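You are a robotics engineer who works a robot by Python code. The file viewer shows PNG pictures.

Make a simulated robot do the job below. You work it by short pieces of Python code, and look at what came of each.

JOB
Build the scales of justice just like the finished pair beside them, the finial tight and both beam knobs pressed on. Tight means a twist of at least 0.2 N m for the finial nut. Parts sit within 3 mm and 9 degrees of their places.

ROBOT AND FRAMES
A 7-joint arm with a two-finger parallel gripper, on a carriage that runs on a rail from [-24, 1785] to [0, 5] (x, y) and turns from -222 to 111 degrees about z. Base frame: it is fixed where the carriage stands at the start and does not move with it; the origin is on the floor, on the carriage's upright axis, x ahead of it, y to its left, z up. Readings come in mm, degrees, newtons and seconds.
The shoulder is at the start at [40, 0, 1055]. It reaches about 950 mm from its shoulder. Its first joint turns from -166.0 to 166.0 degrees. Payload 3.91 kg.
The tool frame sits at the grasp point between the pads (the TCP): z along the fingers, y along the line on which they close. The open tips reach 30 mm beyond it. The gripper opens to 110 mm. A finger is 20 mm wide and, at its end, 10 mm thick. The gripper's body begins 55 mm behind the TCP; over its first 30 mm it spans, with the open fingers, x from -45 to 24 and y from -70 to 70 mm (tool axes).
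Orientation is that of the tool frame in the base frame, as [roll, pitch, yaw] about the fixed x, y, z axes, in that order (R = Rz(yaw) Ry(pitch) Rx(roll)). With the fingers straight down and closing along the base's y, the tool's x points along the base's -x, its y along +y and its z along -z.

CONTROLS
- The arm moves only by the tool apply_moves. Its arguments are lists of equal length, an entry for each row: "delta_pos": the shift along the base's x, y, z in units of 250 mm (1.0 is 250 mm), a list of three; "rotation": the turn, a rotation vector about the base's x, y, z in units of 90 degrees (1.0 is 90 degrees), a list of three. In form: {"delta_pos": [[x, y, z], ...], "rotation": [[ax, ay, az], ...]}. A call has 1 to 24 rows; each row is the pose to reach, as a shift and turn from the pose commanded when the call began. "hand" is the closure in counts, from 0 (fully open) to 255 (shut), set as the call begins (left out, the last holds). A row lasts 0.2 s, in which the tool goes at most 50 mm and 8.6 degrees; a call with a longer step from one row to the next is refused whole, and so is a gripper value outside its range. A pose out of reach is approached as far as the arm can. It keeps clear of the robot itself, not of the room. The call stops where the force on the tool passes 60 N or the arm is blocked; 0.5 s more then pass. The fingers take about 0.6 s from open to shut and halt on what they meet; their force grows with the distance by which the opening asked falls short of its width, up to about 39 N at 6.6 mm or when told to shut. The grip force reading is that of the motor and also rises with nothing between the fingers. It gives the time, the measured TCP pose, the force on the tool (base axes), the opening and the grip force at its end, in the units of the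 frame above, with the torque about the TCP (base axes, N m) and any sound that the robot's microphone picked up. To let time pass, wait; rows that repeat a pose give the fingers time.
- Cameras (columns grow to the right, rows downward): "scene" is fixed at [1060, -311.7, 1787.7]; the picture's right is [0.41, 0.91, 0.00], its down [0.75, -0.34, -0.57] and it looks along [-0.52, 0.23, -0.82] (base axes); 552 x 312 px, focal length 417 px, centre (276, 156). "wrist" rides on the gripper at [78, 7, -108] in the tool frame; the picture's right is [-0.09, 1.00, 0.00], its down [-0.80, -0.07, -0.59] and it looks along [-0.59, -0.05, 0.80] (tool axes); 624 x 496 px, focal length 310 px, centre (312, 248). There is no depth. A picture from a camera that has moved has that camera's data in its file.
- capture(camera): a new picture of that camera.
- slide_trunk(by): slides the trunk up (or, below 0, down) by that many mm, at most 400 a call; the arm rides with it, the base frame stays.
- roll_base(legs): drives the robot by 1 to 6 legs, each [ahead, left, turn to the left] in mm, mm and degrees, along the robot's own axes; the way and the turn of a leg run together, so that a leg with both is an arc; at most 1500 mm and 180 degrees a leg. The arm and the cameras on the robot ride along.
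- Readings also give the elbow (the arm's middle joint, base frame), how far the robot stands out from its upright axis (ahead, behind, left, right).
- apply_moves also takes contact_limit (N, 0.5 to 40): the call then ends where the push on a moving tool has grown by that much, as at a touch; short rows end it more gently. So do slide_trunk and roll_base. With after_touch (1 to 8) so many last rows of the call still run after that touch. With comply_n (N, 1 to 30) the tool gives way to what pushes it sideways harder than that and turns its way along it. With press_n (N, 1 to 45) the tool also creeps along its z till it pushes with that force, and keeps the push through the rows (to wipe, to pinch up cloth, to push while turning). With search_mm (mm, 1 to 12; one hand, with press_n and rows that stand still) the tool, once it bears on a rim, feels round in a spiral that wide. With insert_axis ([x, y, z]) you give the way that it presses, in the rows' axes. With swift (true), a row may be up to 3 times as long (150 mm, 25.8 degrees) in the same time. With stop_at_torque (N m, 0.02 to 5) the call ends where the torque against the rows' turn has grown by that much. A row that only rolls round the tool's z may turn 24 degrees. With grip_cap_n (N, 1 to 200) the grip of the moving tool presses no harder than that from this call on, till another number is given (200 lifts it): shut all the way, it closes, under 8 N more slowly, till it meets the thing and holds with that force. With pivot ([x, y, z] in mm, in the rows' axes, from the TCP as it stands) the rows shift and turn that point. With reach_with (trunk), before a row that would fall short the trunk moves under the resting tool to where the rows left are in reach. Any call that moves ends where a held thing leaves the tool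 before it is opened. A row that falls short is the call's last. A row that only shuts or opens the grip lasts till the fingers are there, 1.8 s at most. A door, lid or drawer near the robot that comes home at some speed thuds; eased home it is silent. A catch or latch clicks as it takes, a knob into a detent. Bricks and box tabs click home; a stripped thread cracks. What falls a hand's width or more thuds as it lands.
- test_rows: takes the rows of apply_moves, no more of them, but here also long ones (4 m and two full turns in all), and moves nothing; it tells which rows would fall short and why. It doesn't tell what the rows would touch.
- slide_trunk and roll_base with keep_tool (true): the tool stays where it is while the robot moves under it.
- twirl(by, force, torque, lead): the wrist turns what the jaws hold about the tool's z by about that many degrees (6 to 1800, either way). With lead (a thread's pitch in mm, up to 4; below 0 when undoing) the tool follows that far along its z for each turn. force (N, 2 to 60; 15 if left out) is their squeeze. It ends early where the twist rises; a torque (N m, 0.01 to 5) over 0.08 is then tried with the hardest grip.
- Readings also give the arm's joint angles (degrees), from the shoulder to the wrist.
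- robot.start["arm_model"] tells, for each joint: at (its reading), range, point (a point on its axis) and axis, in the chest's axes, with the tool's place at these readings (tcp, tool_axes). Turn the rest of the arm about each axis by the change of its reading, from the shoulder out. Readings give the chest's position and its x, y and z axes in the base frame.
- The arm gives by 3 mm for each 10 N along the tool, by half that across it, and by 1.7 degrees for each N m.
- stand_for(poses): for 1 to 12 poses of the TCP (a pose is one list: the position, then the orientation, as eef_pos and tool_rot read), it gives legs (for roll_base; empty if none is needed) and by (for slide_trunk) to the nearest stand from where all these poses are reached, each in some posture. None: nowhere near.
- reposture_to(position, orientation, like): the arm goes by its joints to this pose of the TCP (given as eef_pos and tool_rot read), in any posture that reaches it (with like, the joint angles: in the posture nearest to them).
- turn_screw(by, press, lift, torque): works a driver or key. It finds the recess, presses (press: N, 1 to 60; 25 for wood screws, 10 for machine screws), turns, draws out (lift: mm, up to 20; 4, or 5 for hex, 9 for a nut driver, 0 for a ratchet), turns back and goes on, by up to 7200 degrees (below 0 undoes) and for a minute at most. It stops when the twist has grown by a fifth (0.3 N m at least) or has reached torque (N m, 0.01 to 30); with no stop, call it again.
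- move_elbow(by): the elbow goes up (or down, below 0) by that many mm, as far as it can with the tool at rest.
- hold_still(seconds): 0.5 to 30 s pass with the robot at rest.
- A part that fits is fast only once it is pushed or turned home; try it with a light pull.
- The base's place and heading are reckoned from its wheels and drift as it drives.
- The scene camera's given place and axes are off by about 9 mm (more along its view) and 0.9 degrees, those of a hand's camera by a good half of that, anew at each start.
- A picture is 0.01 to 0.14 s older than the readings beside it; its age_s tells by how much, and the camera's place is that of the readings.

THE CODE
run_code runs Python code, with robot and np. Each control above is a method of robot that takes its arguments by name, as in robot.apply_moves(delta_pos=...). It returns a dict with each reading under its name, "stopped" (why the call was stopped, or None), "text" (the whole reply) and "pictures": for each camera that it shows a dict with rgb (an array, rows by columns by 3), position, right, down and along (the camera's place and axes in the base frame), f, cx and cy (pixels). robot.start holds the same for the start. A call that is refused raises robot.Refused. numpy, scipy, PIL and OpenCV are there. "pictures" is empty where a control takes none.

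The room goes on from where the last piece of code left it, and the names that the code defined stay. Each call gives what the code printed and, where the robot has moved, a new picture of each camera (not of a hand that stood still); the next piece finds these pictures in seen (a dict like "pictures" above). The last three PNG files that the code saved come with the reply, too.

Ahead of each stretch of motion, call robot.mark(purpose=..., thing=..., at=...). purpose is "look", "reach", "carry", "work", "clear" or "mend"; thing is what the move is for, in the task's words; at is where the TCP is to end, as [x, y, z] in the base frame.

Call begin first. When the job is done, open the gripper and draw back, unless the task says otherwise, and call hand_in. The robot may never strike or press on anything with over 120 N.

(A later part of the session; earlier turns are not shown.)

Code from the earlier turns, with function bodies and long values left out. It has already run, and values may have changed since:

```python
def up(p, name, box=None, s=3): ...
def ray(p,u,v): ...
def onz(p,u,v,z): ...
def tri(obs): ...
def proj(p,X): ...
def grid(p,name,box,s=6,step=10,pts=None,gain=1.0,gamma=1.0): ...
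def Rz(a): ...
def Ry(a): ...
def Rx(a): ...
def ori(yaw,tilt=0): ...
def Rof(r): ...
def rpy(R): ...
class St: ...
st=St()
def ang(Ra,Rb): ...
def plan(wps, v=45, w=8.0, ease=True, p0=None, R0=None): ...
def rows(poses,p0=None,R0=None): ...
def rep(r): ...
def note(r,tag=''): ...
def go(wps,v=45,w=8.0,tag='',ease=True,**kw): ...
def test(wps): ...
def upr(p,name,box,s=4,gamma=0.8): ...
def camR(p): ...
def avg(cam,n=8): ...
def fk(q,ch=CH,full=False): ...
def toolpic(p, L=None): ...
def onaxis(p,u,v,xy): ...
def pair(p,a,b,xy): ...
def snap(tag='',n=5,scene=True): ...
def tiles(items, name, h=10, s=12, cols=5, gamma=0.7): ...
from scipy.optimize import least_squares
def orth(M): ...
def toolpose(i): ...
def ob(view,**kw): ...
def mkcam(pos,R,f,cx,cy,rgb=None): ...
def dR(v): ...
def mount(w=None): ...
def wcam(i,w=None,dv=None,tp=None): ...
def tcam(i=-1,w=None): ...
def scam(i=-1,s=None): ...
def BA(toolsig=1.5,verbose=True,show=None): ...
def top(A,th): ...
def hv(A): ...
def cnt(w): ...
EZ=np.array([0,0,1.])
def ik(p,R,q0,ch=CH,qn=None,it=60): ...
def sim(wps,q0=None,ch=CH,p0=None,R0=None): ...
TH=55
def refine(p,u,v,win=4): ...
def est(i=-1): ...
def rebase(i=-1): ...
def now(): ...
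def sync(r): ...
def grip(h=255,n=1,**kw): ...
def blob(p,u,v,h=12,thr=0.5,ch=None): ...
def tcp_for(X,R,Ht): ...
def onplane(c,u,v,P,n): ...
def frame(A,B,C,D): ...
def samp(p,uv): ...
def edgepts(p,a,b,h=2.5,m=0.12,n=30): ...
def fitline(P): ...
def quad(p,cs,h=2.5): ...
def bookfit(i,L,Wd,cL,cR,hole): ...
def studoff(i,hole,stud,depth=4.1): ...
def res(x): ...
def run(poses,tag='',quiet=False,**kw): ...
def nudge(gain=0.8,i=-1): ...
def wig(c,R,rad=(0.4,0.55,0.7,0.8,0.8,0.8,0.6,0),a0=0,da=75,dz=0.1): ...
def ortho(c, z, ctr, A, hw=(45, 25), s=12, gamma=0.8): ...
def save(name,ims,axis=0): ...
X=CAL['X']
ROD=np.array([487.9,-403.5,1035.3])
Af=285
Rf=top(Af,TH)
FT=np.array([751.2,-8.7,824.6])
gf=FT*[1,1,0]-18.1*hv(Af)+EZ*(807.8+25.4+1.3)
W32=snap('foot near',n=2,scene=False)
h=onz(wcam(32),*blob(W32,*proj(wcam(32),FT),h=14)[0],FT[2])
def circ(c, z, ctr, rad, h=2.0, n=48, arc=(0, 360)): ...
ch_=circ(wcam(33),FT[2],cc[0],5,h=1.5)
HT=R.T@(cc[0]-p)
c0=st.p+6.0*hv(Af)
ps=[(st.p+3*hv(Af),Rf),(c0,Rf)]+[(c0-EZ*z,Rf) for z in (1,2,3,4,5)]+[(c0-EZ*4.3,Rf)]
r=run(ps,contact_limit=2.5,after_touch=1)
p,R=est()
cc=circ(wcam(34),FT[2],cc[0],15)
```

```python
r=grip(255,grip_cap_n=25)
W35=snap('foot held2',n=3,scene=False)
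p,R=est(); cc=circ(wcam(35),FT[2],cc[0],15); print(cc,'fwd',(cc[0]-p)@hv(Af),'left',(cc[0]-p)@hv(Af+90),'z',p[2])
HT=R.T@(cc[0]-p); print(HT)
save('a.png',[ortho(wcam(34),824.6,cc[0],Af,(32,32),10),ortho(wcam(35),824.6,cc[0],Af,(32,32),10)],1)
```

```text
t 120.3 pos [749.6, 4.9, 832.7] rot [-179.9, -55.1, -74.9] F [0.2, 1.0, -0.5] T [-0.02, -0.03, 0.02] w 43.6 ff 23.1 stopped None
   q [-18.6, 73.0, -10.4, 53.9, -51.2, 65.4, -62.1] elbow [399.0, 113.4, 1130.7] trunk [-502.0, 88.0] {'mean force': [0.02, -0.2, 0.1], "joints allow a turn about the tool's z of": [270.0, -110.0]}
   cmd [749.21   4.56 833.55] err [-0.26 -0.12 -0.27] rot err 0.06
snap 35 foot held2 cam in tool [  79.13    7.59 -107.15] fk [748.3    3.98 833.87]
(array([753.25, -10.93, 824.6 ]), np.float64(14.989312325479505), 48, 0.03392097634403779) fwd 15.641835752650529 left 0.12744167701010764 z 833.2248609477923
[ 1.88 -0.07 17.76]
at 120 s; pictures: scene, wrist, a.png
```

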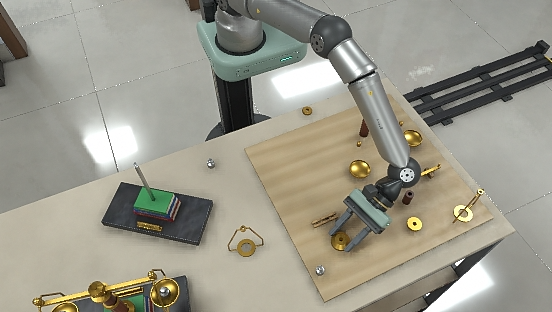

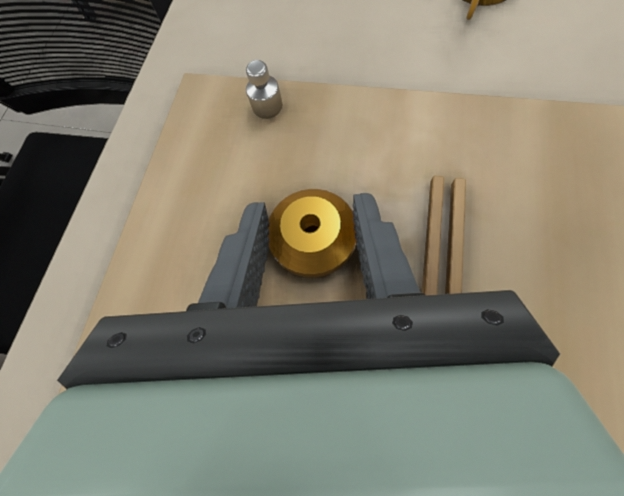

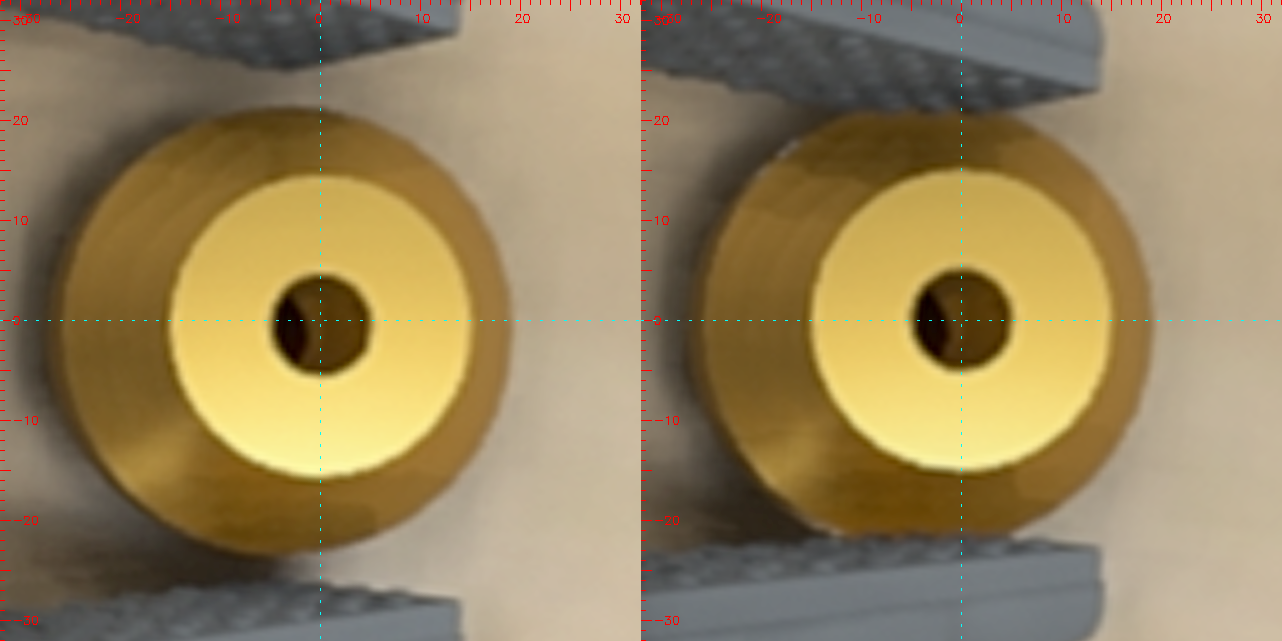

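```python
A4=260; R4=top(A4,TH); HF=16.6
overF=tcp_for(ROD+EZ*(HF+5),R4,HT)
robot.mark(purpose='carry',thing='brass foot of the column',at=tcp_for([ROD[0],ROD[1],886.1],R4,HT).round().tolist())
wps=[(st.p+EZ*45,Rf),((650,-110,1000),top(275,TH)),((530,-310,1078),top(263,TH)),(overF+EZ*10,R4),(overF,R4)]
t=test(wps+[(overF-EZ*175,R4)])
r=go(wps,grip_cap_n=35)
W36=snap('foot over',n=2,scene=False)
p,R=est(); top_=p+R@HT; print('hole-rod',top_-ROD, circ(wcam(36),top_[2],top_,15)[0]-top_)
```

```text
every row is in reach
t 123.6 pos [493.8, -389.5, 1066.4] rot [179.8, -54.8, -100.0] F [0.4, -0.1, -2.1] T [0.02, -0.01, 0.0] w 43.8 ff 30.7 stopped None
   q [6.2, 31.9, -25.4, 96.9, -54.6, 50.3, -70.9] elbow [268.9, -41.5, 1360.0] trunk [-502.0, 88.0] {"joints allow a turn about the tool's z of": [330.0, -100.0]}
   cmd [ 490.54 -388.09 1065.54] err [ 2.37 -1.32  0.8 ] rot err 0.28
snap 36 foot over cam in tool [  79.31    8.07 -108.56] fk [ 492.03 -389.32 1066.3 ]
hole-rod [ 2.36 -1.4  22.86] [ 0.02 -0.06  0.  ]
at 124 s; pictures: scene, wrist
```

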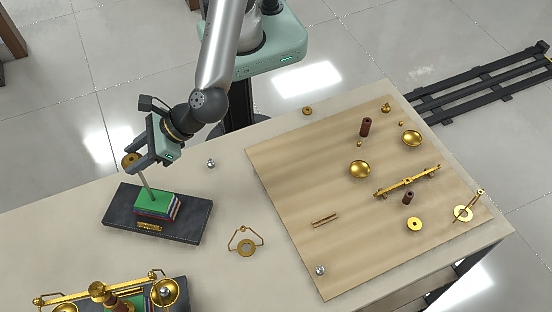

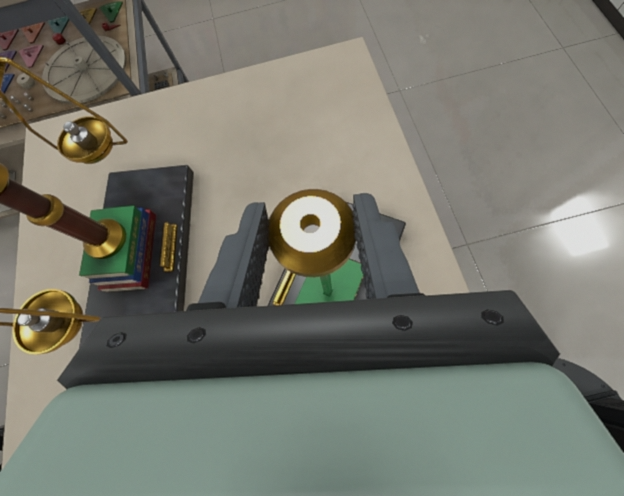

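```python
nudge(0.9)
r=run([(overF-EZ*z,R4) for z in (0,2,4.5,7,10,13,15,16.5,18,20,23,27,32)],contact_limit=3.5)
W37=snap('foot on',n=3,scene=False)
p,R=est(); top_=p+R@HT; print('hole-rod',top_-ROD)
u=proj(tcam(),HT); print(u)
tiles([(W37,*u,'hole')],'a.png',h=20,s=14,cols=1)
```

```text
frame shift [ 2.15 -1.29  1.17] [ 0.16  0.05 -0.09]
t 126.1 pos [488.5, -388.4, 1049.5] rot [-179.4, -55.0, -100.6] F [-0.3, -0.3, -0.1] T [0.0, 0.04, 0.02] w 43.8 ff 30.9 stopped stopped in row 10: the force on the tool changed by as much as was asked; the commanded pose now lies on the row's line, as far along as the tool got
   q [5.7, 32.8, -26.0, 98.8, -56.0, 48.3, -67.7] elbow [271.2, -39.7, 1358.6] trunk [-502.0, 88.0] {"joints allow a turn about the tool's z of": [330.0, -110.0], 'stopped in row 10': "the force on the tool changed by as much as was asked; the commanded pose now lies on the row's line, as far along as the tool got"}
   cmd [ 490.54 -388.09 1049.57] err [-2.03 -0.35  0.  ] rot err 0.36
snap 37 foot on cam in tool [  77.26    6.19 -107.14] fk [ 488.52 -388.48 1049.64]
hole-rod [-1.78 -0.47  5.23]
[309.68 223.01]
at 126 s; pictures: scene, wrist, a.png
```

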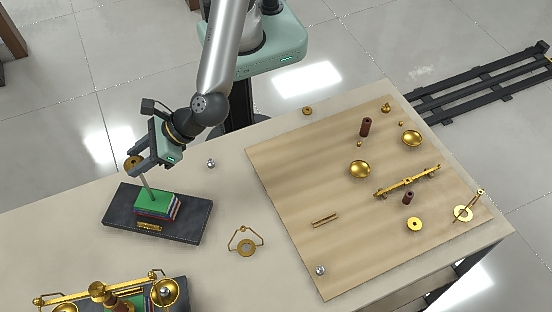

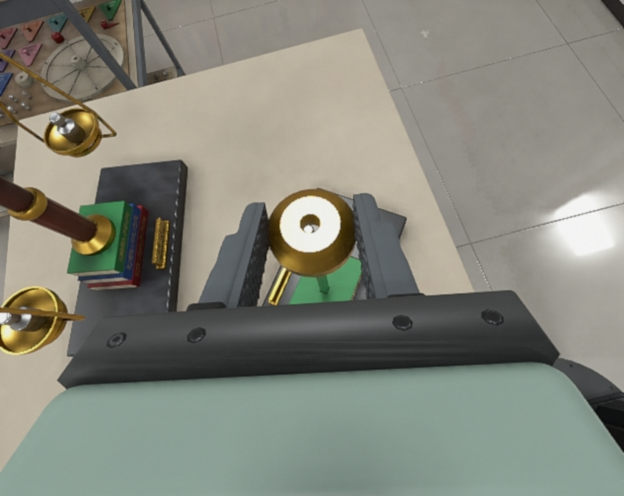

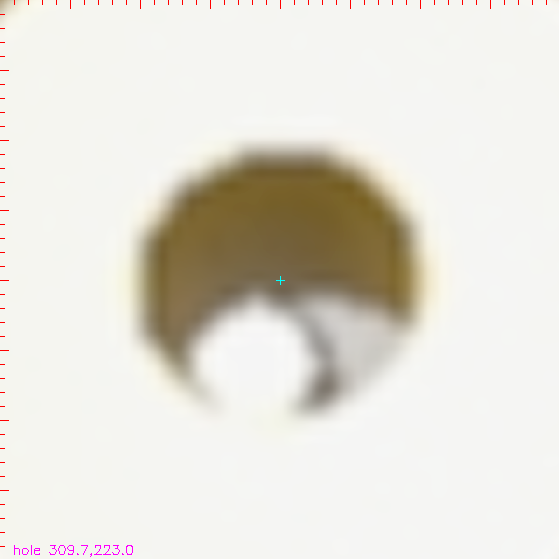

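```python
d=studoff(37,(309.7,223.1),(307.6,228.7),5.2); print(d)
c0=st.p+d*0.75
ps=[(c0+EZ*0.5,st.R),(c0-EZ*0.5,st.R)]+wig(c0-EZ*1.0,st.R,rad=(0.4,0.6,0.7,0.8,0.8,0.8,0.5,0))+[(c0-EZ*z,st.R) for z in (3,5,8,12,16)]
r=run(ps,contact_limit=6)
W38=snap('foot on2',n=3,scene=False)
p,R=est(); top_=p+R@HT; print('hole-rod',top_-ROD)
tiles([(W38,*u,'hole')],'a.png',h=20,s=14,cols=1)
```

```text
offset fwd 1.40 left -1.11
[1.73 0.47 0.  ]
t 129.5 pos [489.1, -387.1, 1031.5] rot [-179.5, -55.0, -100.5] F [-0.3, -0.1, -1.8] T [-0.01, 0.04, -0.02] w 43.8 ff 31.3 stopped None
   q [5.5, 34.5, -26.2, 99.4, -56.6, 47.1, -65.5] elbow [280.7, -39.7, 1350.6] trunk [-502.0, 88.0] {"joints allow a turn about the tool's z of": [320.0, -110.0]}
   cmd [ 491.84 -387.74 1033.57] err [-2.7   0.23 -1.7 ] rot err 0.30
snap 38 foot on2 cam in tool [  79.62    5.93 -107.76] fk [ 489.17 -387.92 1032.24]
hole-rod [ -1.07   0.35 -11.83]
at 130 s; pictures: scene, wrist, a.png
```

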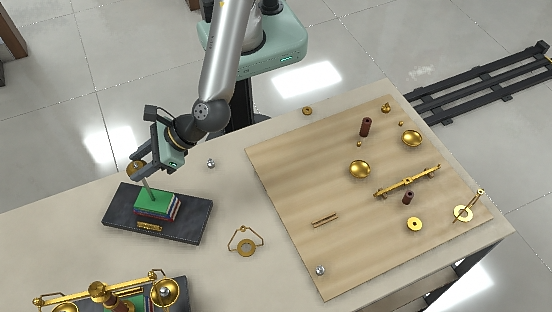

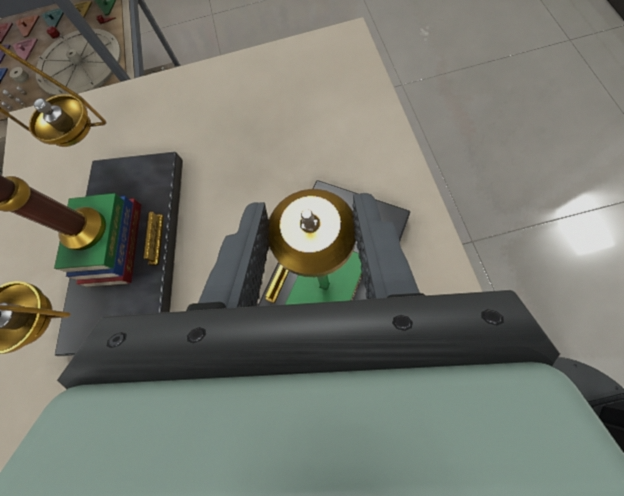

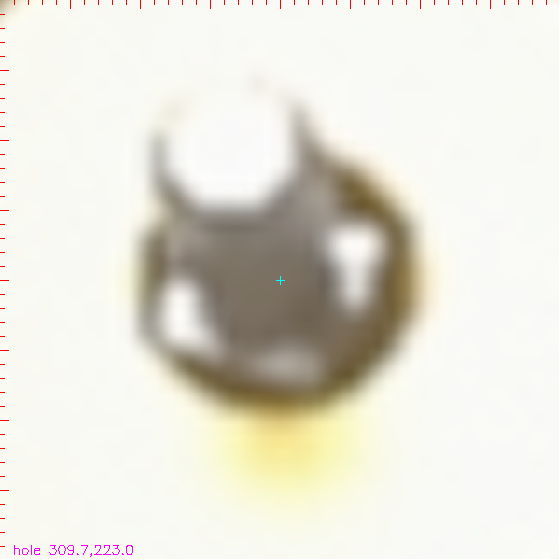

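```python
p0=st.p+[-0.3,0,0]; zs=886.1+8.6+1.2
r=go([(np.r_[p0[:2],zs+7],st.R)],v=14,quiet=True)
r=run([(np.r_[p0[:2],zs+z],st.R) for z in (4,2,0.5,-1,-2.5,-4,-5.5)],contact_limit=4)
W39=snap('foot down',n=3)
p,R=est(); top_=p+R@HT; print('foot top',top_)
for z in (868,870,872):
    print(z,circ(wcam(20),z,[482,214],5,h=2)[:2],onz(scam(),366.9,120.2,z),onz(wcam(6),117.6,0.5,z))
save('a.png',[ortho(wcam(i),870,np.array([482,214.]),0,(20,20),12) for i in (19,20,13)],1)
```

```text
t 133.6 pos [489.9, -388.2, 895.8] rot [-179.5, -55.0, -100.5] F [-0.1, 0.1, -0.5] T [0.02, 0.09, 0.0] w 43.8 ff 30.7 stopped stopped in row 5: the force on the tool changed by as much as was asked; the commanded pose now lies on the row's line, as far along as the tool got
   q [4.3, 49.9, -27.9, 100.7, -61.8, 37.7, -48.6] elbow [349.5, -40.9, 1274.4] trunk [-501.0, 89.0] {"joints allow a turn about the tool's z of": [320.0, -130.0], 'stopped in row 5': "the force on the tool changed by as much as was asked; the commanded pose now lies on the row's line, as far along as the tool got"}
   cmd [ 491.54 -387.74  895.87] err [-1.81 -0.32  0.  ] rot err 0.30
snap 39 foot down cam in tool [  78.05    6.3  -108.44] fk [ 489.55 -387.91  895.93]
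foot top [ 487.35 -403.43  887.29]
868 (array([483.37, 213.95, 868.  ]), np.float64(5.325144738655943)) [481.07 214.43 868.  ] [482.77 217.98 868.  ]
870 (array([482.55, 212.51, 870.  ]), np.float64(5.220029764119536)) [482.34 213.28 870.  ] [482.31 214.06 870.  ]
872 (array([481.73, 211.08, 872.  ]), np.float64(5.114964249581886)) [483.61 212.13 872.  ] [481.85 210.14 872.  ]
at 134 s; pictures: scene, wrist, a.png
```

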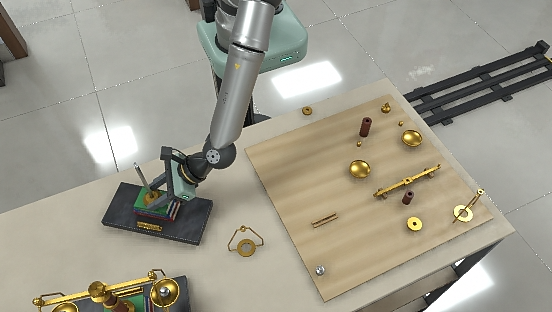

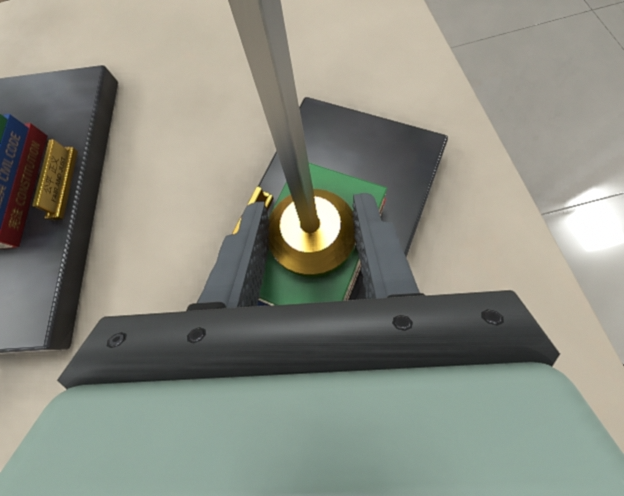

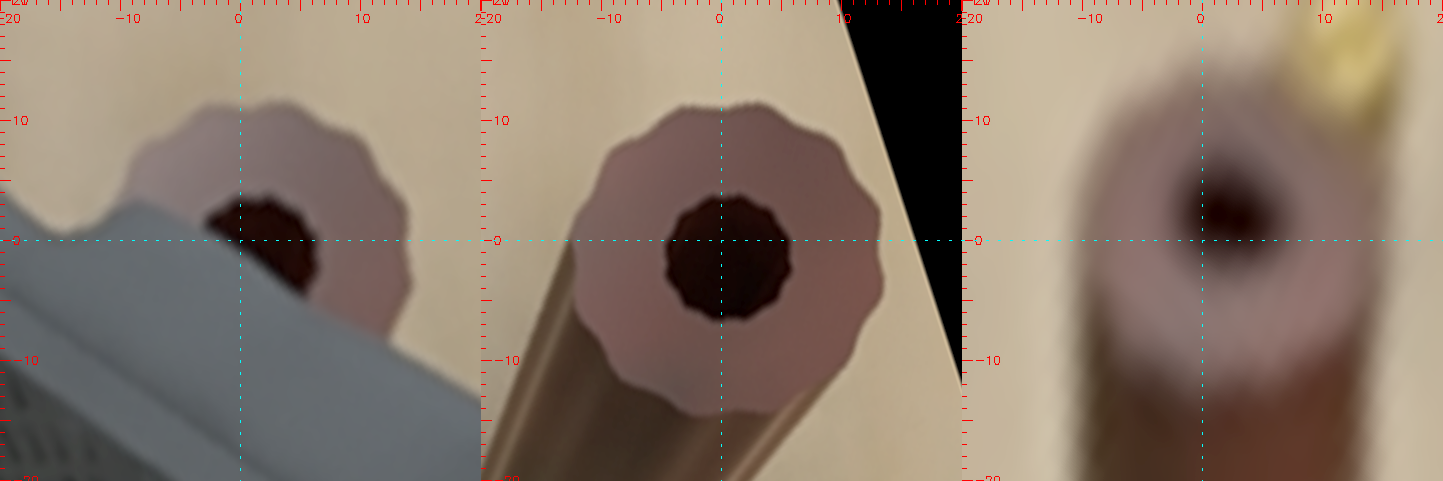

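```python
CL=np.array([482.6,212.3,871]); Ac=285; Rc=top(Ac,TH)
gc=CL*[1,1,0]-15*hv(Ac)+EZ*859
back=st.p-65*st.R[:,2]
wps=[((500,-200,965),top(265,TH)),((485,100,975),top(278,TH)),(gc+EZ*60-15*hv(Ac),Rc)]
sim([(back,st.R)]+wps+[(gc,Rc)]); t=test([(back,st.R)]+wps+[(gc,Rc)])
if 'every row' in t['text']:
    robot.mark(purpose='clear',thing='brass foot of the column',at=back.round().tolist())
    grip(cnt(58),quiet=True)
    r=go([(back,st.R)],v=33,quiet=True)
    robot.mark(purpose='reach',thing='long wooden column',at=gc.round().tolist())
    r=go(wps,hand=cnt(44))
    W40=snap('colL pre')
    for z in (869,871,873): print(z,circ(wcam(40),z,CL,5,h=2.5)[:2],circ(wcam(20),z,[482,214],5,h=2)[:2])
```

```text
[ 501. -335.  933.] q [  5.  42. -18. 103. -64.  48. -48.] err 0.0 elbow [ 319.  -37. 1314.] wrist [ 530. -170. 1051.]
[ 500. -200.  965.] q [ -0.  33.  -5. 112. -65.  60. -42.] err 0.0 elbow [ 278.   -2. 1355.] wrist [ 515.  -33. 1083.]
[485. 100. 975.] q [-28.  34.   5. 107. -52.  78. -34.] err 0.0 elbow [ 254.  118. 1349.] wrist [ 462.  266. 1093.]
[475. 241. 919.] q [-42.  47.   5.  94. -48.  82. -32.] err 0.0 elbow [ 262.  207. 1289.] wrist [ 431.  404. 1037.]
[479. 227. 859.] q [-43.  53.   3.  94. -49.  76. -29.] err 0.0 elbow [ 278.  221. 1256.] wrist [435. 389. 977.]
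every row is in reach
t 138.7 pos [473.2, 239.2, 920.4] rot [-179.7, -55.1, -75.3] F [-0.3, -1.2, -0.5] T [-0.01, 0.04, 0.01] w 43.9 ff 0.1 stopped None
   q [-47.5, 46.7, -2.2, 93.6, -44.3, 79.4, -34.5] elbow [247.5, 224.0, 1291.2] trunk [-501.0, 89.0] {"joints allow a turn about the tool's z of": [280.0, -150.0]}
   cmd [474.84 241.28 919.  ] err [-1.84 -0.94  1.55] rot err 0.21
snap 40 colL pre cam in tool [  76.82    5.21 -108.91] fk [472.78 241.48 920.7 ]
869 (array([482.78, 211.72, 869.  ]), np.float64(5.0434652361841215)) (array([482.96, 213.23, 869.  ]), np.float64(5.272588353801151))
871 (array([482.45, 212.48, 871.  ]), np.float64(4.988476012244635)) (array([482.14, 211.79, 871.  ]), np.float64(5.167497165934911))
873 (array([482.12, 213.25, 873.  ]), np.float64(4.933500465250918)) (array([481.32, 210.36, 873.  ]), np.float64(5.062444555541436))
at 139 s; pictures: scene, wrist
```

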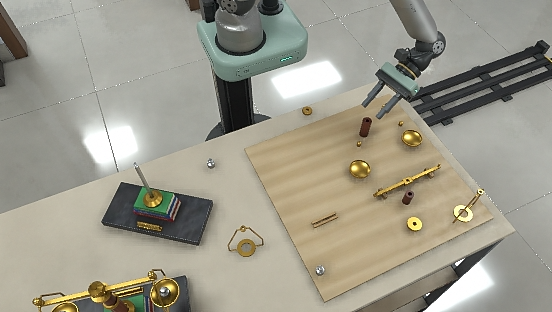

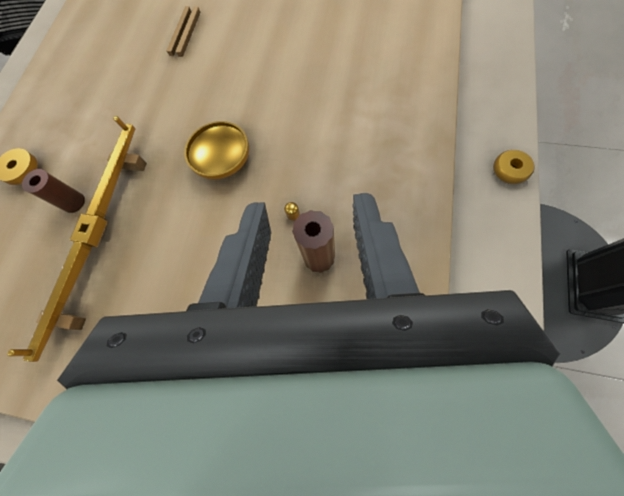

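```python
CL=np.array([482.5,212.3,870.5]); nudge(0.6)
r=go([(gc+EZ*25,Rc),(gc,Rc)],v=24)
r=grip(255,grip_cap_n=30)
W41=snap('colL held',n=3,scene=False)
p,R=est(); cc=circ(wcam(41),CL[2],CL,5,h=2.5); print(cc,'fwd',(cc[0]-p)@hv(Ac),'left',(cc[0]-p)@hv(Ac+90),'z',p[2])
HT=R.T@(cc[0]-p); print(HT)
save('a.png',[ortho(wcam(41),870.5,cc[0],Ac,(32,22),10),ortho(wcam(41),808,cc[0],Ac,(32,22),10)],1)
```

```text
frame shift [-0.8  -0.49  0.83] [-0.07 -0.12 -0.08]
t 140.1 pos [477.9, 225.0, 858.2] rot [179.6, -54.9, -74.5] F [-0.1, 0.0, 0.4] T [0.01, -0.01, 0.02] w 43.9 ff 0.1 stopped None
   q [-46.5, 52.7, -2.7, 94.3, -45.9, 73.6, -30.9] elbow [263.9, 233.7, 1256.4] trunk [-501.0, 89.0] {"joints allow a turn about the tool's z of": [280.0, -150.0]}
   cmd [478.72 226.79 859.  ] err [-1.3  -0.99 -0.46] rot err 0.30
t 141.2 pos [477.8, 224.9, 858.1] rot [-179.8, -55.0, -74.9] F [0.1, -0.1, 0.0] T [0.0, 0.02, 0.0] w 25.0 ff 26.6 stopped None
   q [-46.7, 52.7, -2.9, 94.4, -46.0, 73.5, -30.5] elbow [263.9, 233.7, 1256.4] trunk [-501.0, 89.0] {'mean force': [0.13, -0.03, 0.23], "joints allow a turn about the tool's z of": [280.0, -150.0]}
   cmd [478.72 226.79 859.  ] err [-1.34 -1.03 -0.46] rot err 0.29
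snap 41 colL held cam in tool [  76.94    7.28 -108.77] fk [476.96 226.62 858.97]
(array([481.07, 212.24, 870.5 ]), np.float64(5.126057451820297), 48, 0.07578821277050674) fwd 14.011822192946521 left 0.10975797950876601 z 858.2824909587456
[18.04 -0.07  4.49]
at 141 s; pictures: scene, wrist, a.png
```

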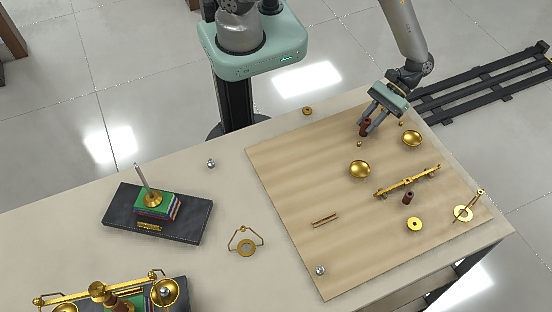

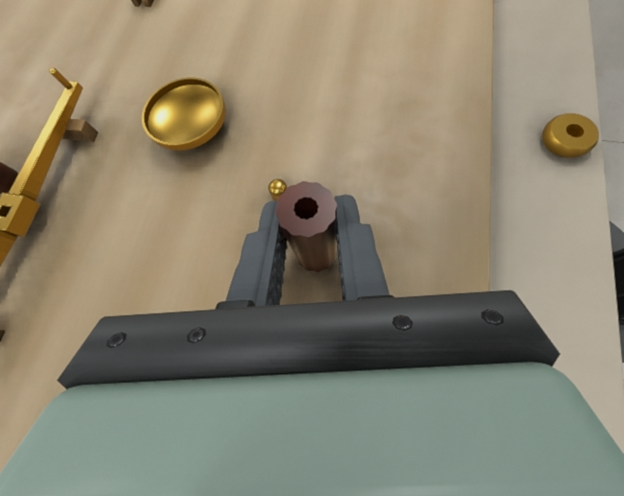

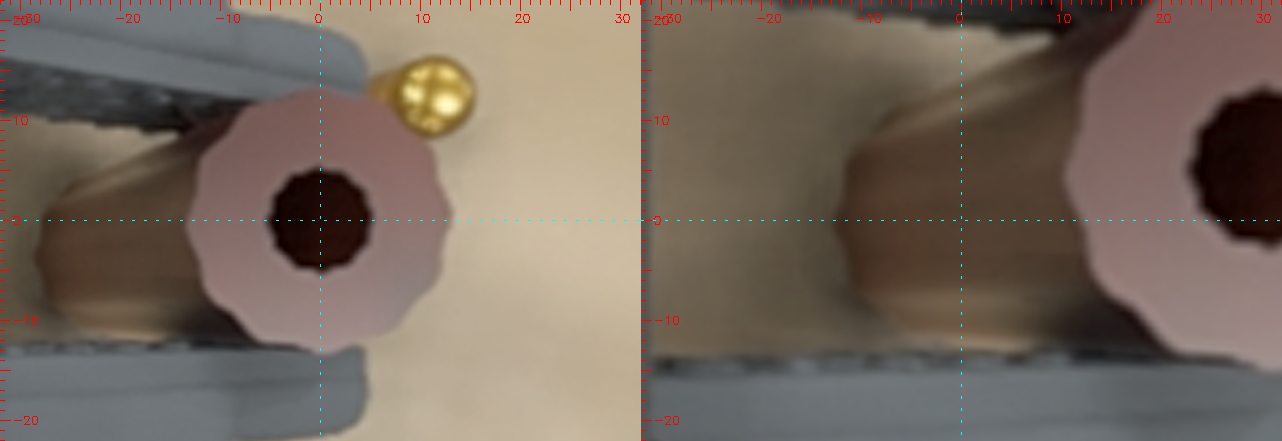

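```python
A4=270; R4=top(A4,TH); HC=62.7
overC=tcp_for(ROD+EZ*(HC+5),R4,HT)
robot.mark(purpose='carry',thing='long wooden column',at=tcp_for([ROD[0],ROD[1],950],R4,HT).round().tolist())
def via(wps,final,drop=(8,14,18,20),v=45):
    p,R=final; H=drop[-1]
    ps=plan(wps+[(p+EZ*H,R)],v=v); return ps+[(p+EZ*(H-z),R) for z in drop]
ps=via([(st.p+EZ*60,Rc),((485,-100,1060),top(277,TH)),((488,-300,1110),R4)],(overC,R4)); print(len(ps))
r=run(ps)
W42=snap('colL over',n=2)
p,R=est(); top_=p+R@HT; bot=top_-R@(R4.T@EZ)*HC; print('top-rod',top_-ROD,'bottom-rod',bot-ROD, circ(wcam(42),top_[2],top_,5)[0]-top_)
```

```text
21
t 145.7 pos [488.3, -389.5, 1089.6] rot [-179.9, -54.7, -90.1] F [1.2, 0.3, 0.3] T [-0.01, -0.02, -0.01] w 25.0 ff 27.5 stopped None
   q [3.7, 26.0, -29.1, 102.5, -59.1, 41.4, -75.2] elbow [236.0, -33.6, 1382.8] trunk [-501.0, 89.0] {"joints allow a turn about the tool's z of": [340.0, -100.0]}
   cmd [ 487.83 -389.47 1090.8 ] err [-0.51 -0.16 -0.15] rot err 0.31
snap 42 colL over cam in tool [  79.26    8.09 -108.19] fk [ 486.34 -389.76 1091.7 ]
top-rod [-0.6  -0.46 67.57] bottom-rod [-0.55 -0.24  4.87] [0.02 0.04 0.  ]
at 146 s; pictures: scene, wrist
```

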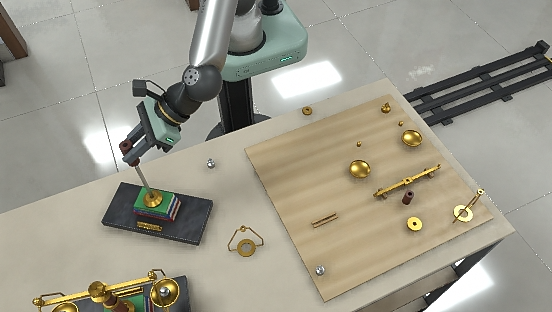

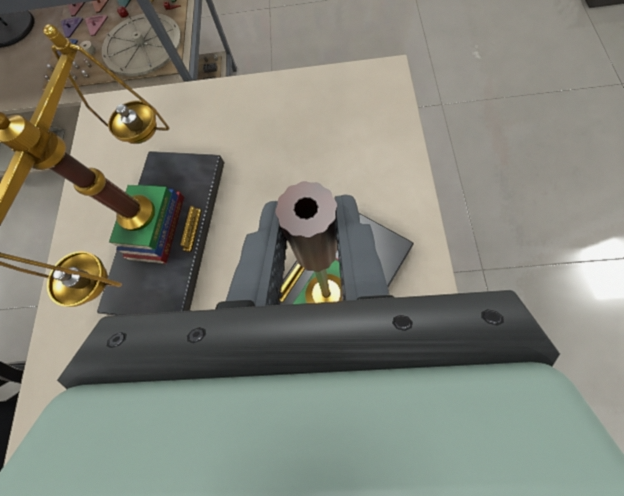

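```python
def thread(c0,R,gap,rad=(0.4,0.6,0.7,0.8,0.8,0.8,0.5,0),after=(3,5,8,12,16),lim=6):
    zsh=c0-EZ*(gap+11.3)
    ps=[(c0-EZ*z,R) for z in (2,gap,gap+3,gap+6.5,gap+9.5,gap+11.6)]+wig(zsh-EZ*0.9,R,rad=rad)+[(zsh-EZ*z,R) for z in after]
    return run(ps,contact_limit=lim)
r=thread(st.p+[0.45,0.2,0],R4,4.9)
W43=snap('colL on',n=2,scene=False)
p,R=est(); top_=p+R@HT; bot=top_-R@(R4.T@EZ)*HC; print('top-rod',top_-ROD,'bottom-rod',bot-ROD, circ(wcam(43),top_[2],top_,5)[0]-top_)
```

```text
t 150.0 pos [487.2, -388.3, 1057.4] rot [-179.8, -54.9, -90.1] F [0.4, 0.1, 0.0] T [-0.02, -0.01, 0.01] w 25.0 ff 26.9 stopped None
   q [3.0, 29.0, -30.0, 104.5, -61.6, 38.6, -69.8] elbow [251.8, -26.5, 1371.7] trunk [-501.0, 89.0] {"joints allow a turn about the tool's z of": [340.0, -100.0]}
   cmd [ 488.28 -389.27 1058.6 ] err [-1.68  0.79 -0.66] rot err 0.17
snap 43 colL on cam in tool [  78.76    6.5  -107.43] fk [ 485.99 -388.66 1058.49]
top-rod [-1.01  0.81 34.68] bottom-rod [ -0.95   0.99 -28.02] [0.03 0.04 0.  ]
at 150 s; pictures: scene, wrist
```

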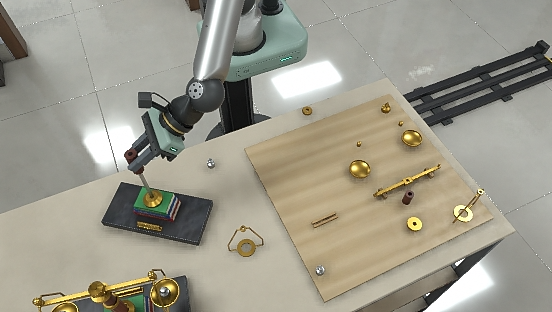

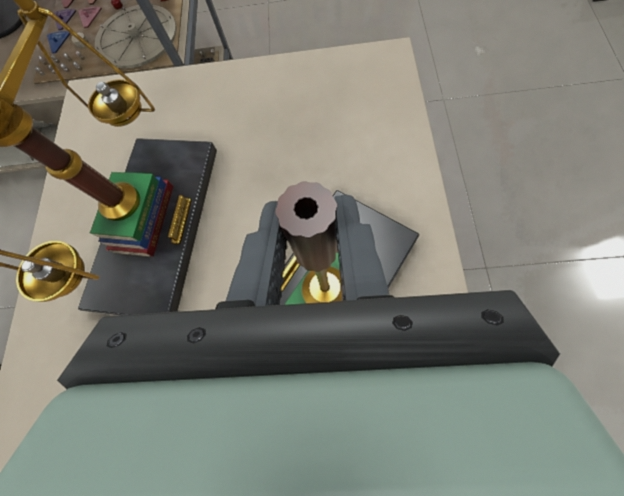

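```python
p0=st.p+[0.3,-0.4,0]; zs=887+HC-12.2+0.6
r=go([(np.r_[p0[:2],zs+7],st.R)],v=14,quiet=True)
r=run([(np.r_[p0[:2],zs+z],st.R) for z in (4,2,0.5,-1,-2.5,-4,-5.5)],contact_limit=4)
W44=snap('colL down',n=3)
p,R=est(); top_=p+R@HT; print('col top',top_)
CO=X['collar'].copy(); print(CO)
for i in (3,4,40,41): print(i,circ(wcam(i),809.6,CO,5,h=2.5)[:2])
save('a.png',[ortho(wcam(i),809.6,CO,0,(22,22),10) for i in (4,40,41)],1)
```

```text
t 154.1 pos [488.5, -387.6, 936.5] rot [180.0, -54.9, -90.0] F [0.4, -0.5, 0.5] T [0.02, -0.02, 0.02] w 25.0 ff 27.0 stopped stopped in row 6: the force on the tool changed by as much as was asked; the commanded pose now lies on the row's line, as far along as the tool got
   q [-0.7, 44.3, -35.3, 107.3, -69.6, 28.0, -49.6] elbow [329.4, -19.7, 1307.6] trunk [-502.0, 88.0] {"joints allow a turn about the tool's z of": [340.0, -120.0], 'stopped in row 6': "the force on the tool changed by as much as was asked; the commanded pose now lies on the row's line, as far along as the tool got"}
   cmd [ 488.58 -389.67  936.66] err [-0.91  1.52  0.  ] rot err 0.10
snap 44 colL down cam in tool [  79.05    8.6  -107.87] fk [ 486.85 -388.7   936.81]
col top [ 487.58 -402.24  949.04]
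[333.2  101.09 810.18]
3 (array([332.74, 101.45, 809.6 ]), np.float64(4.94057369775851))
4 (array([332.74, 101.44, 809.6 ]), np.float64(5.117037998982857))
40 (array([332.08,  99.9 , 809.6 ]), np.float64(4.994154068527724))
41 (array([332.22, 100.23, 809.6 ]), np.float64(5.124665381641762))
at 154 s; pictures: scene, wrist, a.png
```

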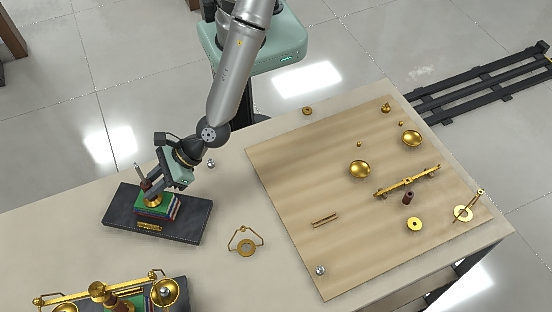

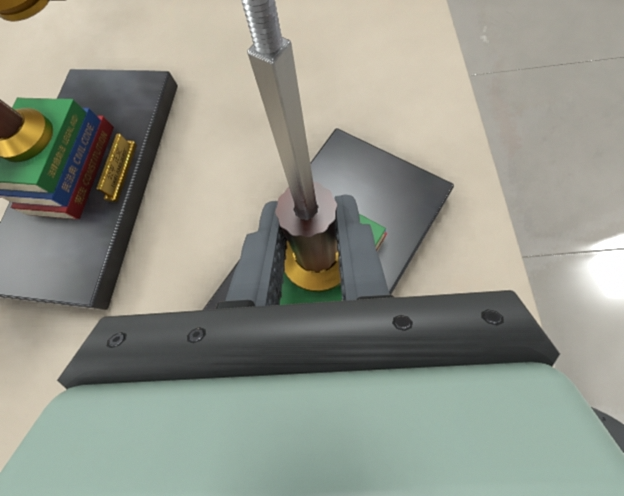

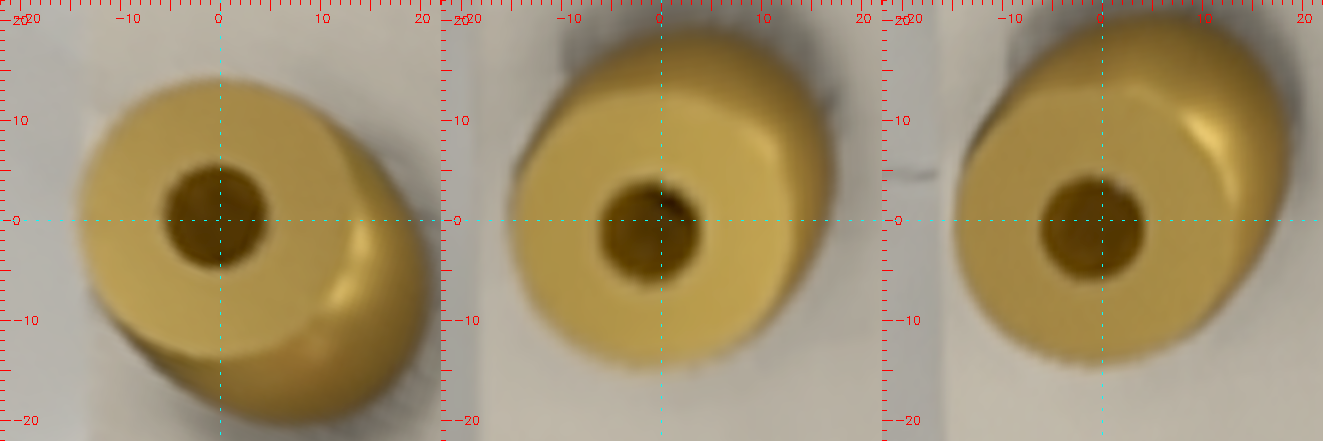

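```python
CO=np.array([333.1,100.8,810.5]); Ao=255; T3=30; Ro=top(Ao,T3)
go_=CO*[1,1,0]-9.5*hv(Ao)+EZ*832.2
back=st.p-60*st.R[:,2]
wps=[((440,-170,975),top(265,45)),((355,70,915),top(Ao,T3)),(go_+EZ*45,Ro)]
sim([(back,st.R)]+wps+[(go_,Ro)]); t=test([(back,st.R)]+wps+[(go_,Ro)])
if 'every row' in t['text']:
    robot.mark(purpose='clear',thing='long wooden column',at=back.round().tolist())
    grip(cnt(42),quiet=True)
    r=go([(back,st.R)],v=33,quiet=True)
    robot.mark(purpose='reach',thing='brass ring of the column',at=go_.round().tolist())
    r=run(via(wps[:-1],(go_+EZ*14,Ro),drop=(10,19,26,30)),hand=cnt(46))
    W45=snap('collar pre',n=3,scene=False)
    p,R=est()
    for z in (809,810.5,812): print(z,circ(wcam(45),z,CO,5,h=2.5)[:2],circ(wcam(41),z,CO,5,h=2.5)[:2],circ(wcam(4),z,CO,5,h=2.5)[:2])
    print(p-go_)
```

```text
[ 489. -341.  971.] q [  2.  35. -23. 111. -73.  40. -49.] err 0.0 elbow [ 284.  -25. 1348.] wrist [ 489. -173. 1089.]
[ 440. -170.  975.] q [ -1.  22.  -5. 123. -58.  54. -45.] err 0.0 elbow [ 217.   -1. 1394.] wrist [ 453.  -26. 1120.]
[355.  70. 915.] q [-21.  22.   6. 130. -31.  53. -24.] err 0.0 elbow [ 206.   68. 1393.] wrist [ 382.  169. 1092.]
[336. 110. 877.] q [-28.  28.   5. 130. -29.  50. -17.] err 0.0 elbow [ 225.  104. 1373.] wrist [ 362.  209. 1055.]
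[336. 110. 832.] q [-31.  35.   3. 129. -31.  44. -14.] err 0.0 elbow [ 253.  129. 1346.] wrist [ 362.  209. 1010.]
every row is in reach
t 159.2 pos [335.9, 110.1, 845.0] rot [-180.0, -30.1, -104.9] F [-0.1, -0.2, 0.6] T [-0.02, 0.0, 0.02] w 45.7 ff 0.1 stopped None
   q [-39.3, 33.1, -6.9, 129.4, -23.8, 43.0, -21.3] elbow [230.1, 150.4, 1353.4] trunk [-502.0, 88.0] {"joints allow a turn about the tool's z of": [280.0, -190.0]}
   cmd [335.56 109.98 846.2 ] err [-0.59  0.84 -0.36] rot err 0.14
snap 45 collar pre cam in tool [  77.74    8.19 -110.98] fk [334.03 111.54 846.68]
809 (array([333.3, 101.4, 809. ]), np.float64(5.163813758636797)) (array([331.81,  99.68, 809.  ]), np.float64(5.141779508559439)) (array([332.21, 101.94, 809.  ]), np.float64(5.136726718173719))
810.5 (array([333.2 , 101.38, 810.5 ]), np.float64(5.119837920459677)) (array([332.84, 101.06, 810.5 ]), np.float64(5.098974230539419)) (array([333.54, 100.69, 810.5 ]), np.float64(5.087504529089487))
812 (array([333.11, 101.36, 812.  ]), np.float64(5.075869164492344)) (array([333.86, 102.43, 812.  ]), np.float64(5.056163767604515)) (array([334.88,  99.44, 812.  ]), np.float64(5.03830621383176))
[-0.45  1.38 14.19]
at 159 s; pictures: scene, wrist
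```

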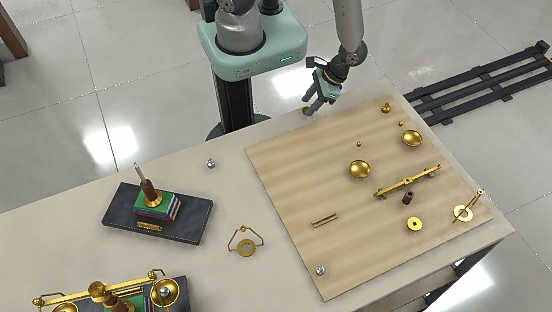

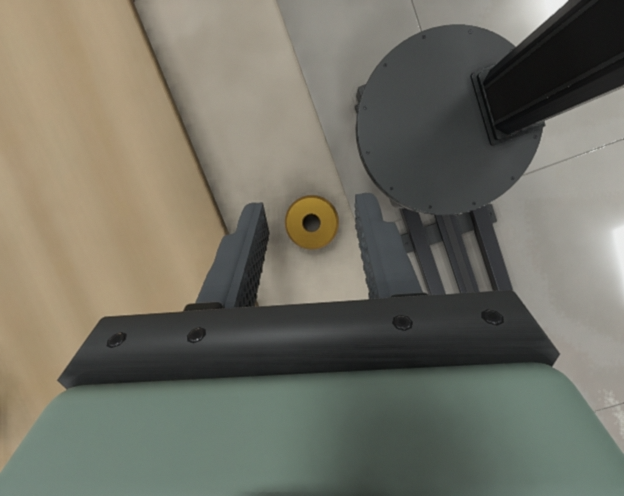

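```python
CO=np.array([333.2,101.4,810.5])
c0=st.p+0.6*hv(Ao)+0.6*hv(Ao+90)
r=run([(c0-EZ*z,Ro) for z in (4,8,11,13,14.3)],contact_limit=3)
if r['stopped']: r=run([(st.p+EZ*0.8,Ro)])
r=grip(255,grip_cap_n=22)
W46=snap('collar held',n=3,scene=False)
p,R=est(); cc=circ(wcam(46),CO[2],CO,5,h=2.5); print(cc,'fwd',(cc[0]-p)@hv(Ao),'left',(cc[0]-p)@hv(Ao+90),'z',p[2])
HT=R.T@(cc[0]-p); print(HT)
save('a.png',[ortho(wcam(46),CO[2],cc[0],Ao,(32,26),10)],1)
```

```text
t 160.6 pos [335.9, 109.2, 831.7] rot [-179.8, -30.0, -104.8] F [0.6, 0.3, 0.0] T [0.0, -0.02, 0.0] w 45.7 ff 0.1 stopped None
   q [-39.3, 35.3, -7.2, 129.3, -24.4, 41.0, -20.6] elbow [235.4, 155.6, 1348.1] trunk [-502.0, 88.0] {"joints allow a turn about the tool's z of": [280.0, -190.0]}
   cmd [335.98 109.24 831.9 ] err [-0.82 -0.02  0.23] rot err 0.35
t 162.0 pos [335.8, 109.1, 831.8] rot [-179.8, -30.0, -104.8] F [-0.2, -0.7, -0.6] T [-0.04, 0.0, -0.02] w 25.4 ff 19.2 stopped None
   q [-39.3, 35.3, -7.2, 129.3, -24.4, 41.0, -20.5] elbow [235.4, 155.6, 1348.1] trunk [-502.0, 88.0] {'mean force': [-0.08, -0.04, 0.08], "joints allow a turn about the tool's z of": [280.0, -190.0]}
   cmd [335.98 109.24 831.9 ] err [-0.92 -0.12  0.28] rot err 0.35
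snap 46 collar held cam in tool [  78.43    6.25 -107.74] fk [334.33 109.15 832.57]
(array([333.62, 101.28, 810.5 ]), np.float64(5.143192911091369), 48, 0.025417169862006705) fwd 7.8121345766437456 left 0.1637470601773417 z 832.0482349553945
[-4.02 -0.08 22.57]
at 162 s; pictures: scene, wrist, a.png
```

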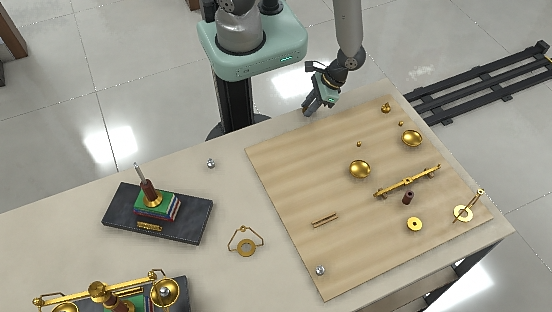

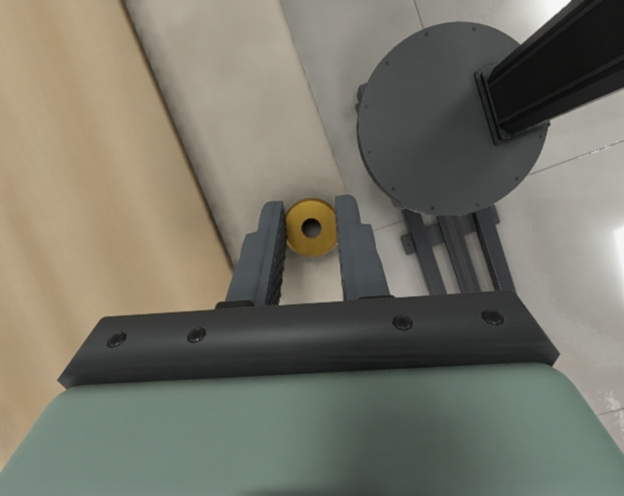

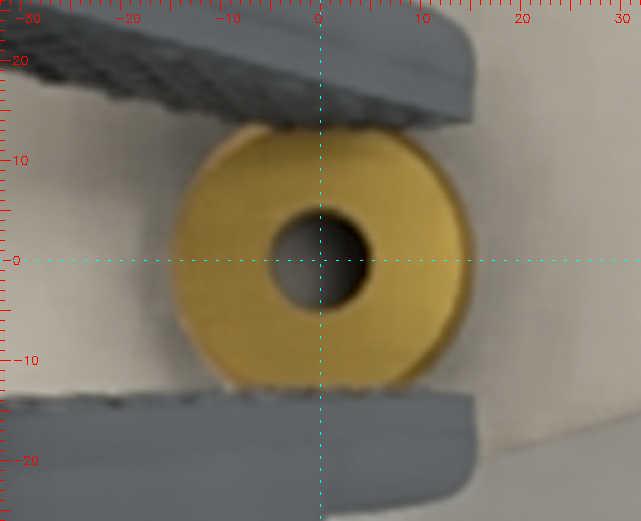

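```python
A4=255; R4=top(A4,T3); HO=10.5
overO=tcp_for(ROD+EZ*(HO+5),R4,HT)
robot.mark(purpose='carry',thing='brass ring of the column',at=tcp_for([ROD[0],ROD[1],959.5],R4,HT).round().tolist())
r=run(via([(st.p+EZ*60,Ro),((410,-140,1040),Ro),((470,-330,1092),R4)],(overO,R4)))
W47=snap('collar over',n=3,scene=False)
p,R=est(); top_=p+R@HT; print('top-rod',top_-ROD, circ(wcam(47),top_[2],top_,5)[0]-top_)
save('a.png',[ortho(wcam(47),ROD[2],ROD,0,(12,12),25),ortho(wcam(47),top_[2],ROD,0,(12,12),25)],1)
```

```text
t 166.3 pos [489.3, -394.9, 1071.4] rot [-179.8, -30.0, -104.8] F [0.9, 0.8, -1.0] T [-0.01, -0.02, 0.0] w 25.3 ff 23.0 stopped None
   q [14.6, 31.1, -25.0, 86.1, -18.7, 55.6, -101.1] elbow [254.1, -74.5, 1364.7] trunk [-502.0, 88.0] {"joints allow a turn about the tool's z of": [320.0, -80.0]}
   cmd [ 489.85 -395.94 1072.35] err [-1.03  1.17  0.05] rot err 0.35
snap 47 collar over cam in tool [  78.83    6.47 -109.36] fk [ 488.34 -394.65 1073.4 ]
top-rod [-0.67  1.08 15.74] [ 0.13 -0.04  0.  ]
at 166 s; pictures: scene, wrist, a.png
```

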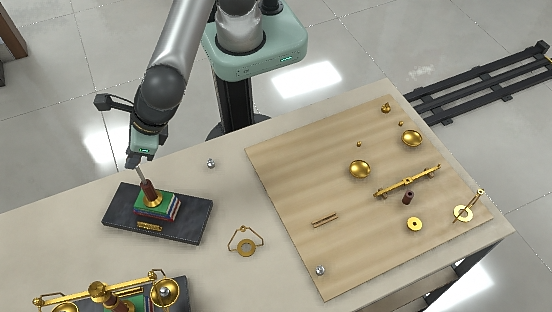

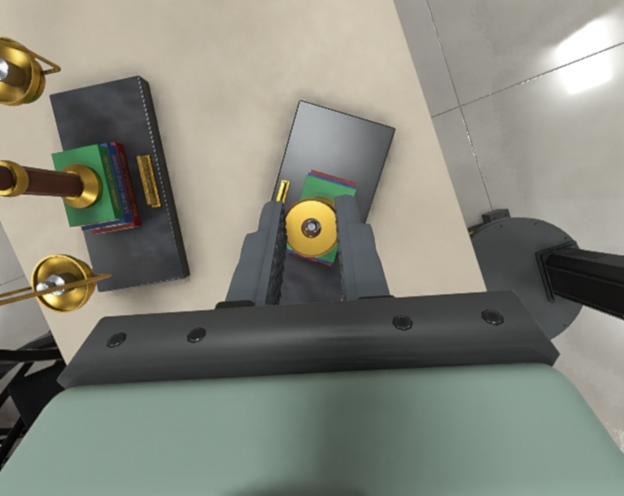

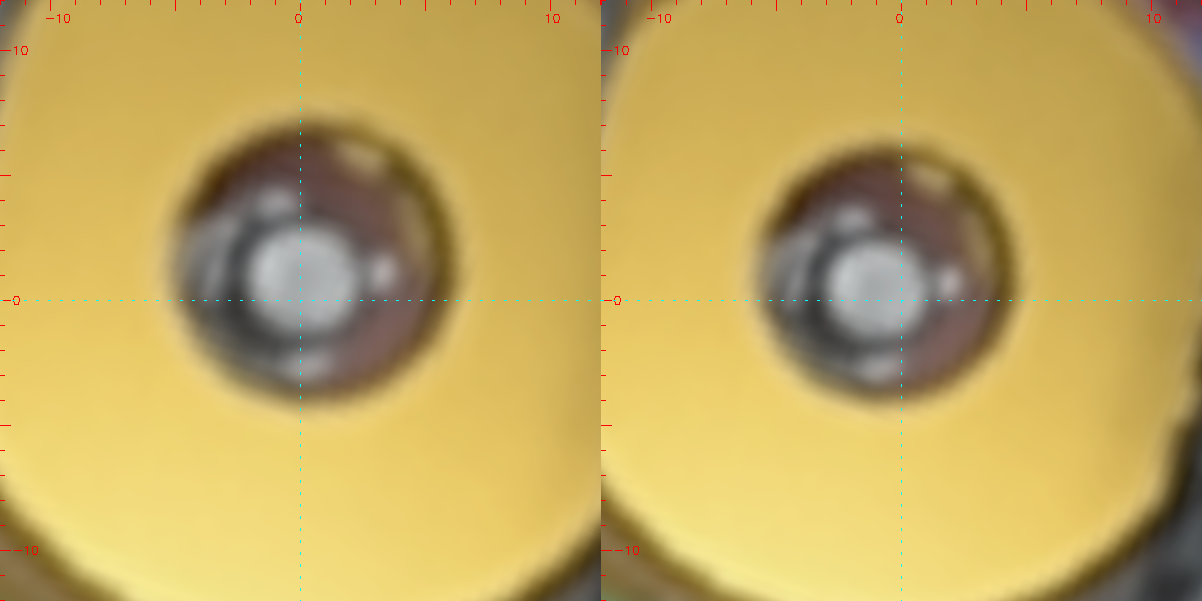

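```python
ROD=np.array([487.9,-402.7,1035.3])
r=thread(st.p+[0.55,-0.15,0],R4,5.2,rad=(0.3,0.5,0.6,0.6,0.4,0))
if not r['stopped']:
    p0=st.p.copy(); zs=949+HO+21.55
    r=go([(np.r_[p0[:2],zs+6],st.R)],v=14,quiet=True)
    r=run([(np.r_[p0[:2],zs+z],st.R) for z in (3.5,2,0.5,-1,-2.5,-4,-5.5)],contact_limit=3.5)
W48=snap('collar down',n=3)
p,R=est(); top_=p+R@HT; print('top',top_, circ(wcam(48),top_[2],top_,14)[0]-top_)
```

```text
t 170.2 pos [489.3, -397.2, 1039.6] rot [-179.8, -30.0, -104.8] F [0.2, -0.3, -1.1] T [-0.01, 0.01, -0.01] w 25.3 ff 22.7 stopped None
   q [14.8, 33.2, -24.8, 88.4, -19.0, 51.6, -99.2] elbow [261.9, -74.1, 1352.5] trunk [-502.0, 88.0] {"joints allow a turn about the tool's z of": [320.0, -80.0]}
   cmd [ 490.4  -396.09 1039.85] err [-1.61 -0.72  0.09] rot err 0.35
t 173.3 pos [489.5, -396.2, 979.4] rot [-179.8, -30.0, -104.8] F [-0.3, -0.9, 0.8] T [-0.06, 0.01, 0.02] w 25.3 ff 23.0 stopped stopped in row 6: the force on the tool changed by as much as was asked; the commanded pose now lies on the row's line, as far along as the tool got
   q [14.8, 37.6, -24.5, 91.8, -19.5, 44.7, -95.7] elbow [284.4, -80.5, 1339.7] trunk [-501.0, 89.0] {"joints allow a turn about the tool's z of": [320.0, -90.0], 'stopped in row 6': "the force on the tool changed by as much as was asked; the commanded pose now lies on the row's line, as far along as the tool got"}
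   cmd [ 490.4  -396.09  979.65] err [-1.32  0.35  0.  ] rot err 0.35
snap 48 collar down cam in tool [  79.      5.35 -109.83] fk [ 488.66 -395.29  979.91]
top [ 487.91 -403.67  958.71] [0.34 0.66 0.  ]
at 173 s; pictures: scene, wrist
```

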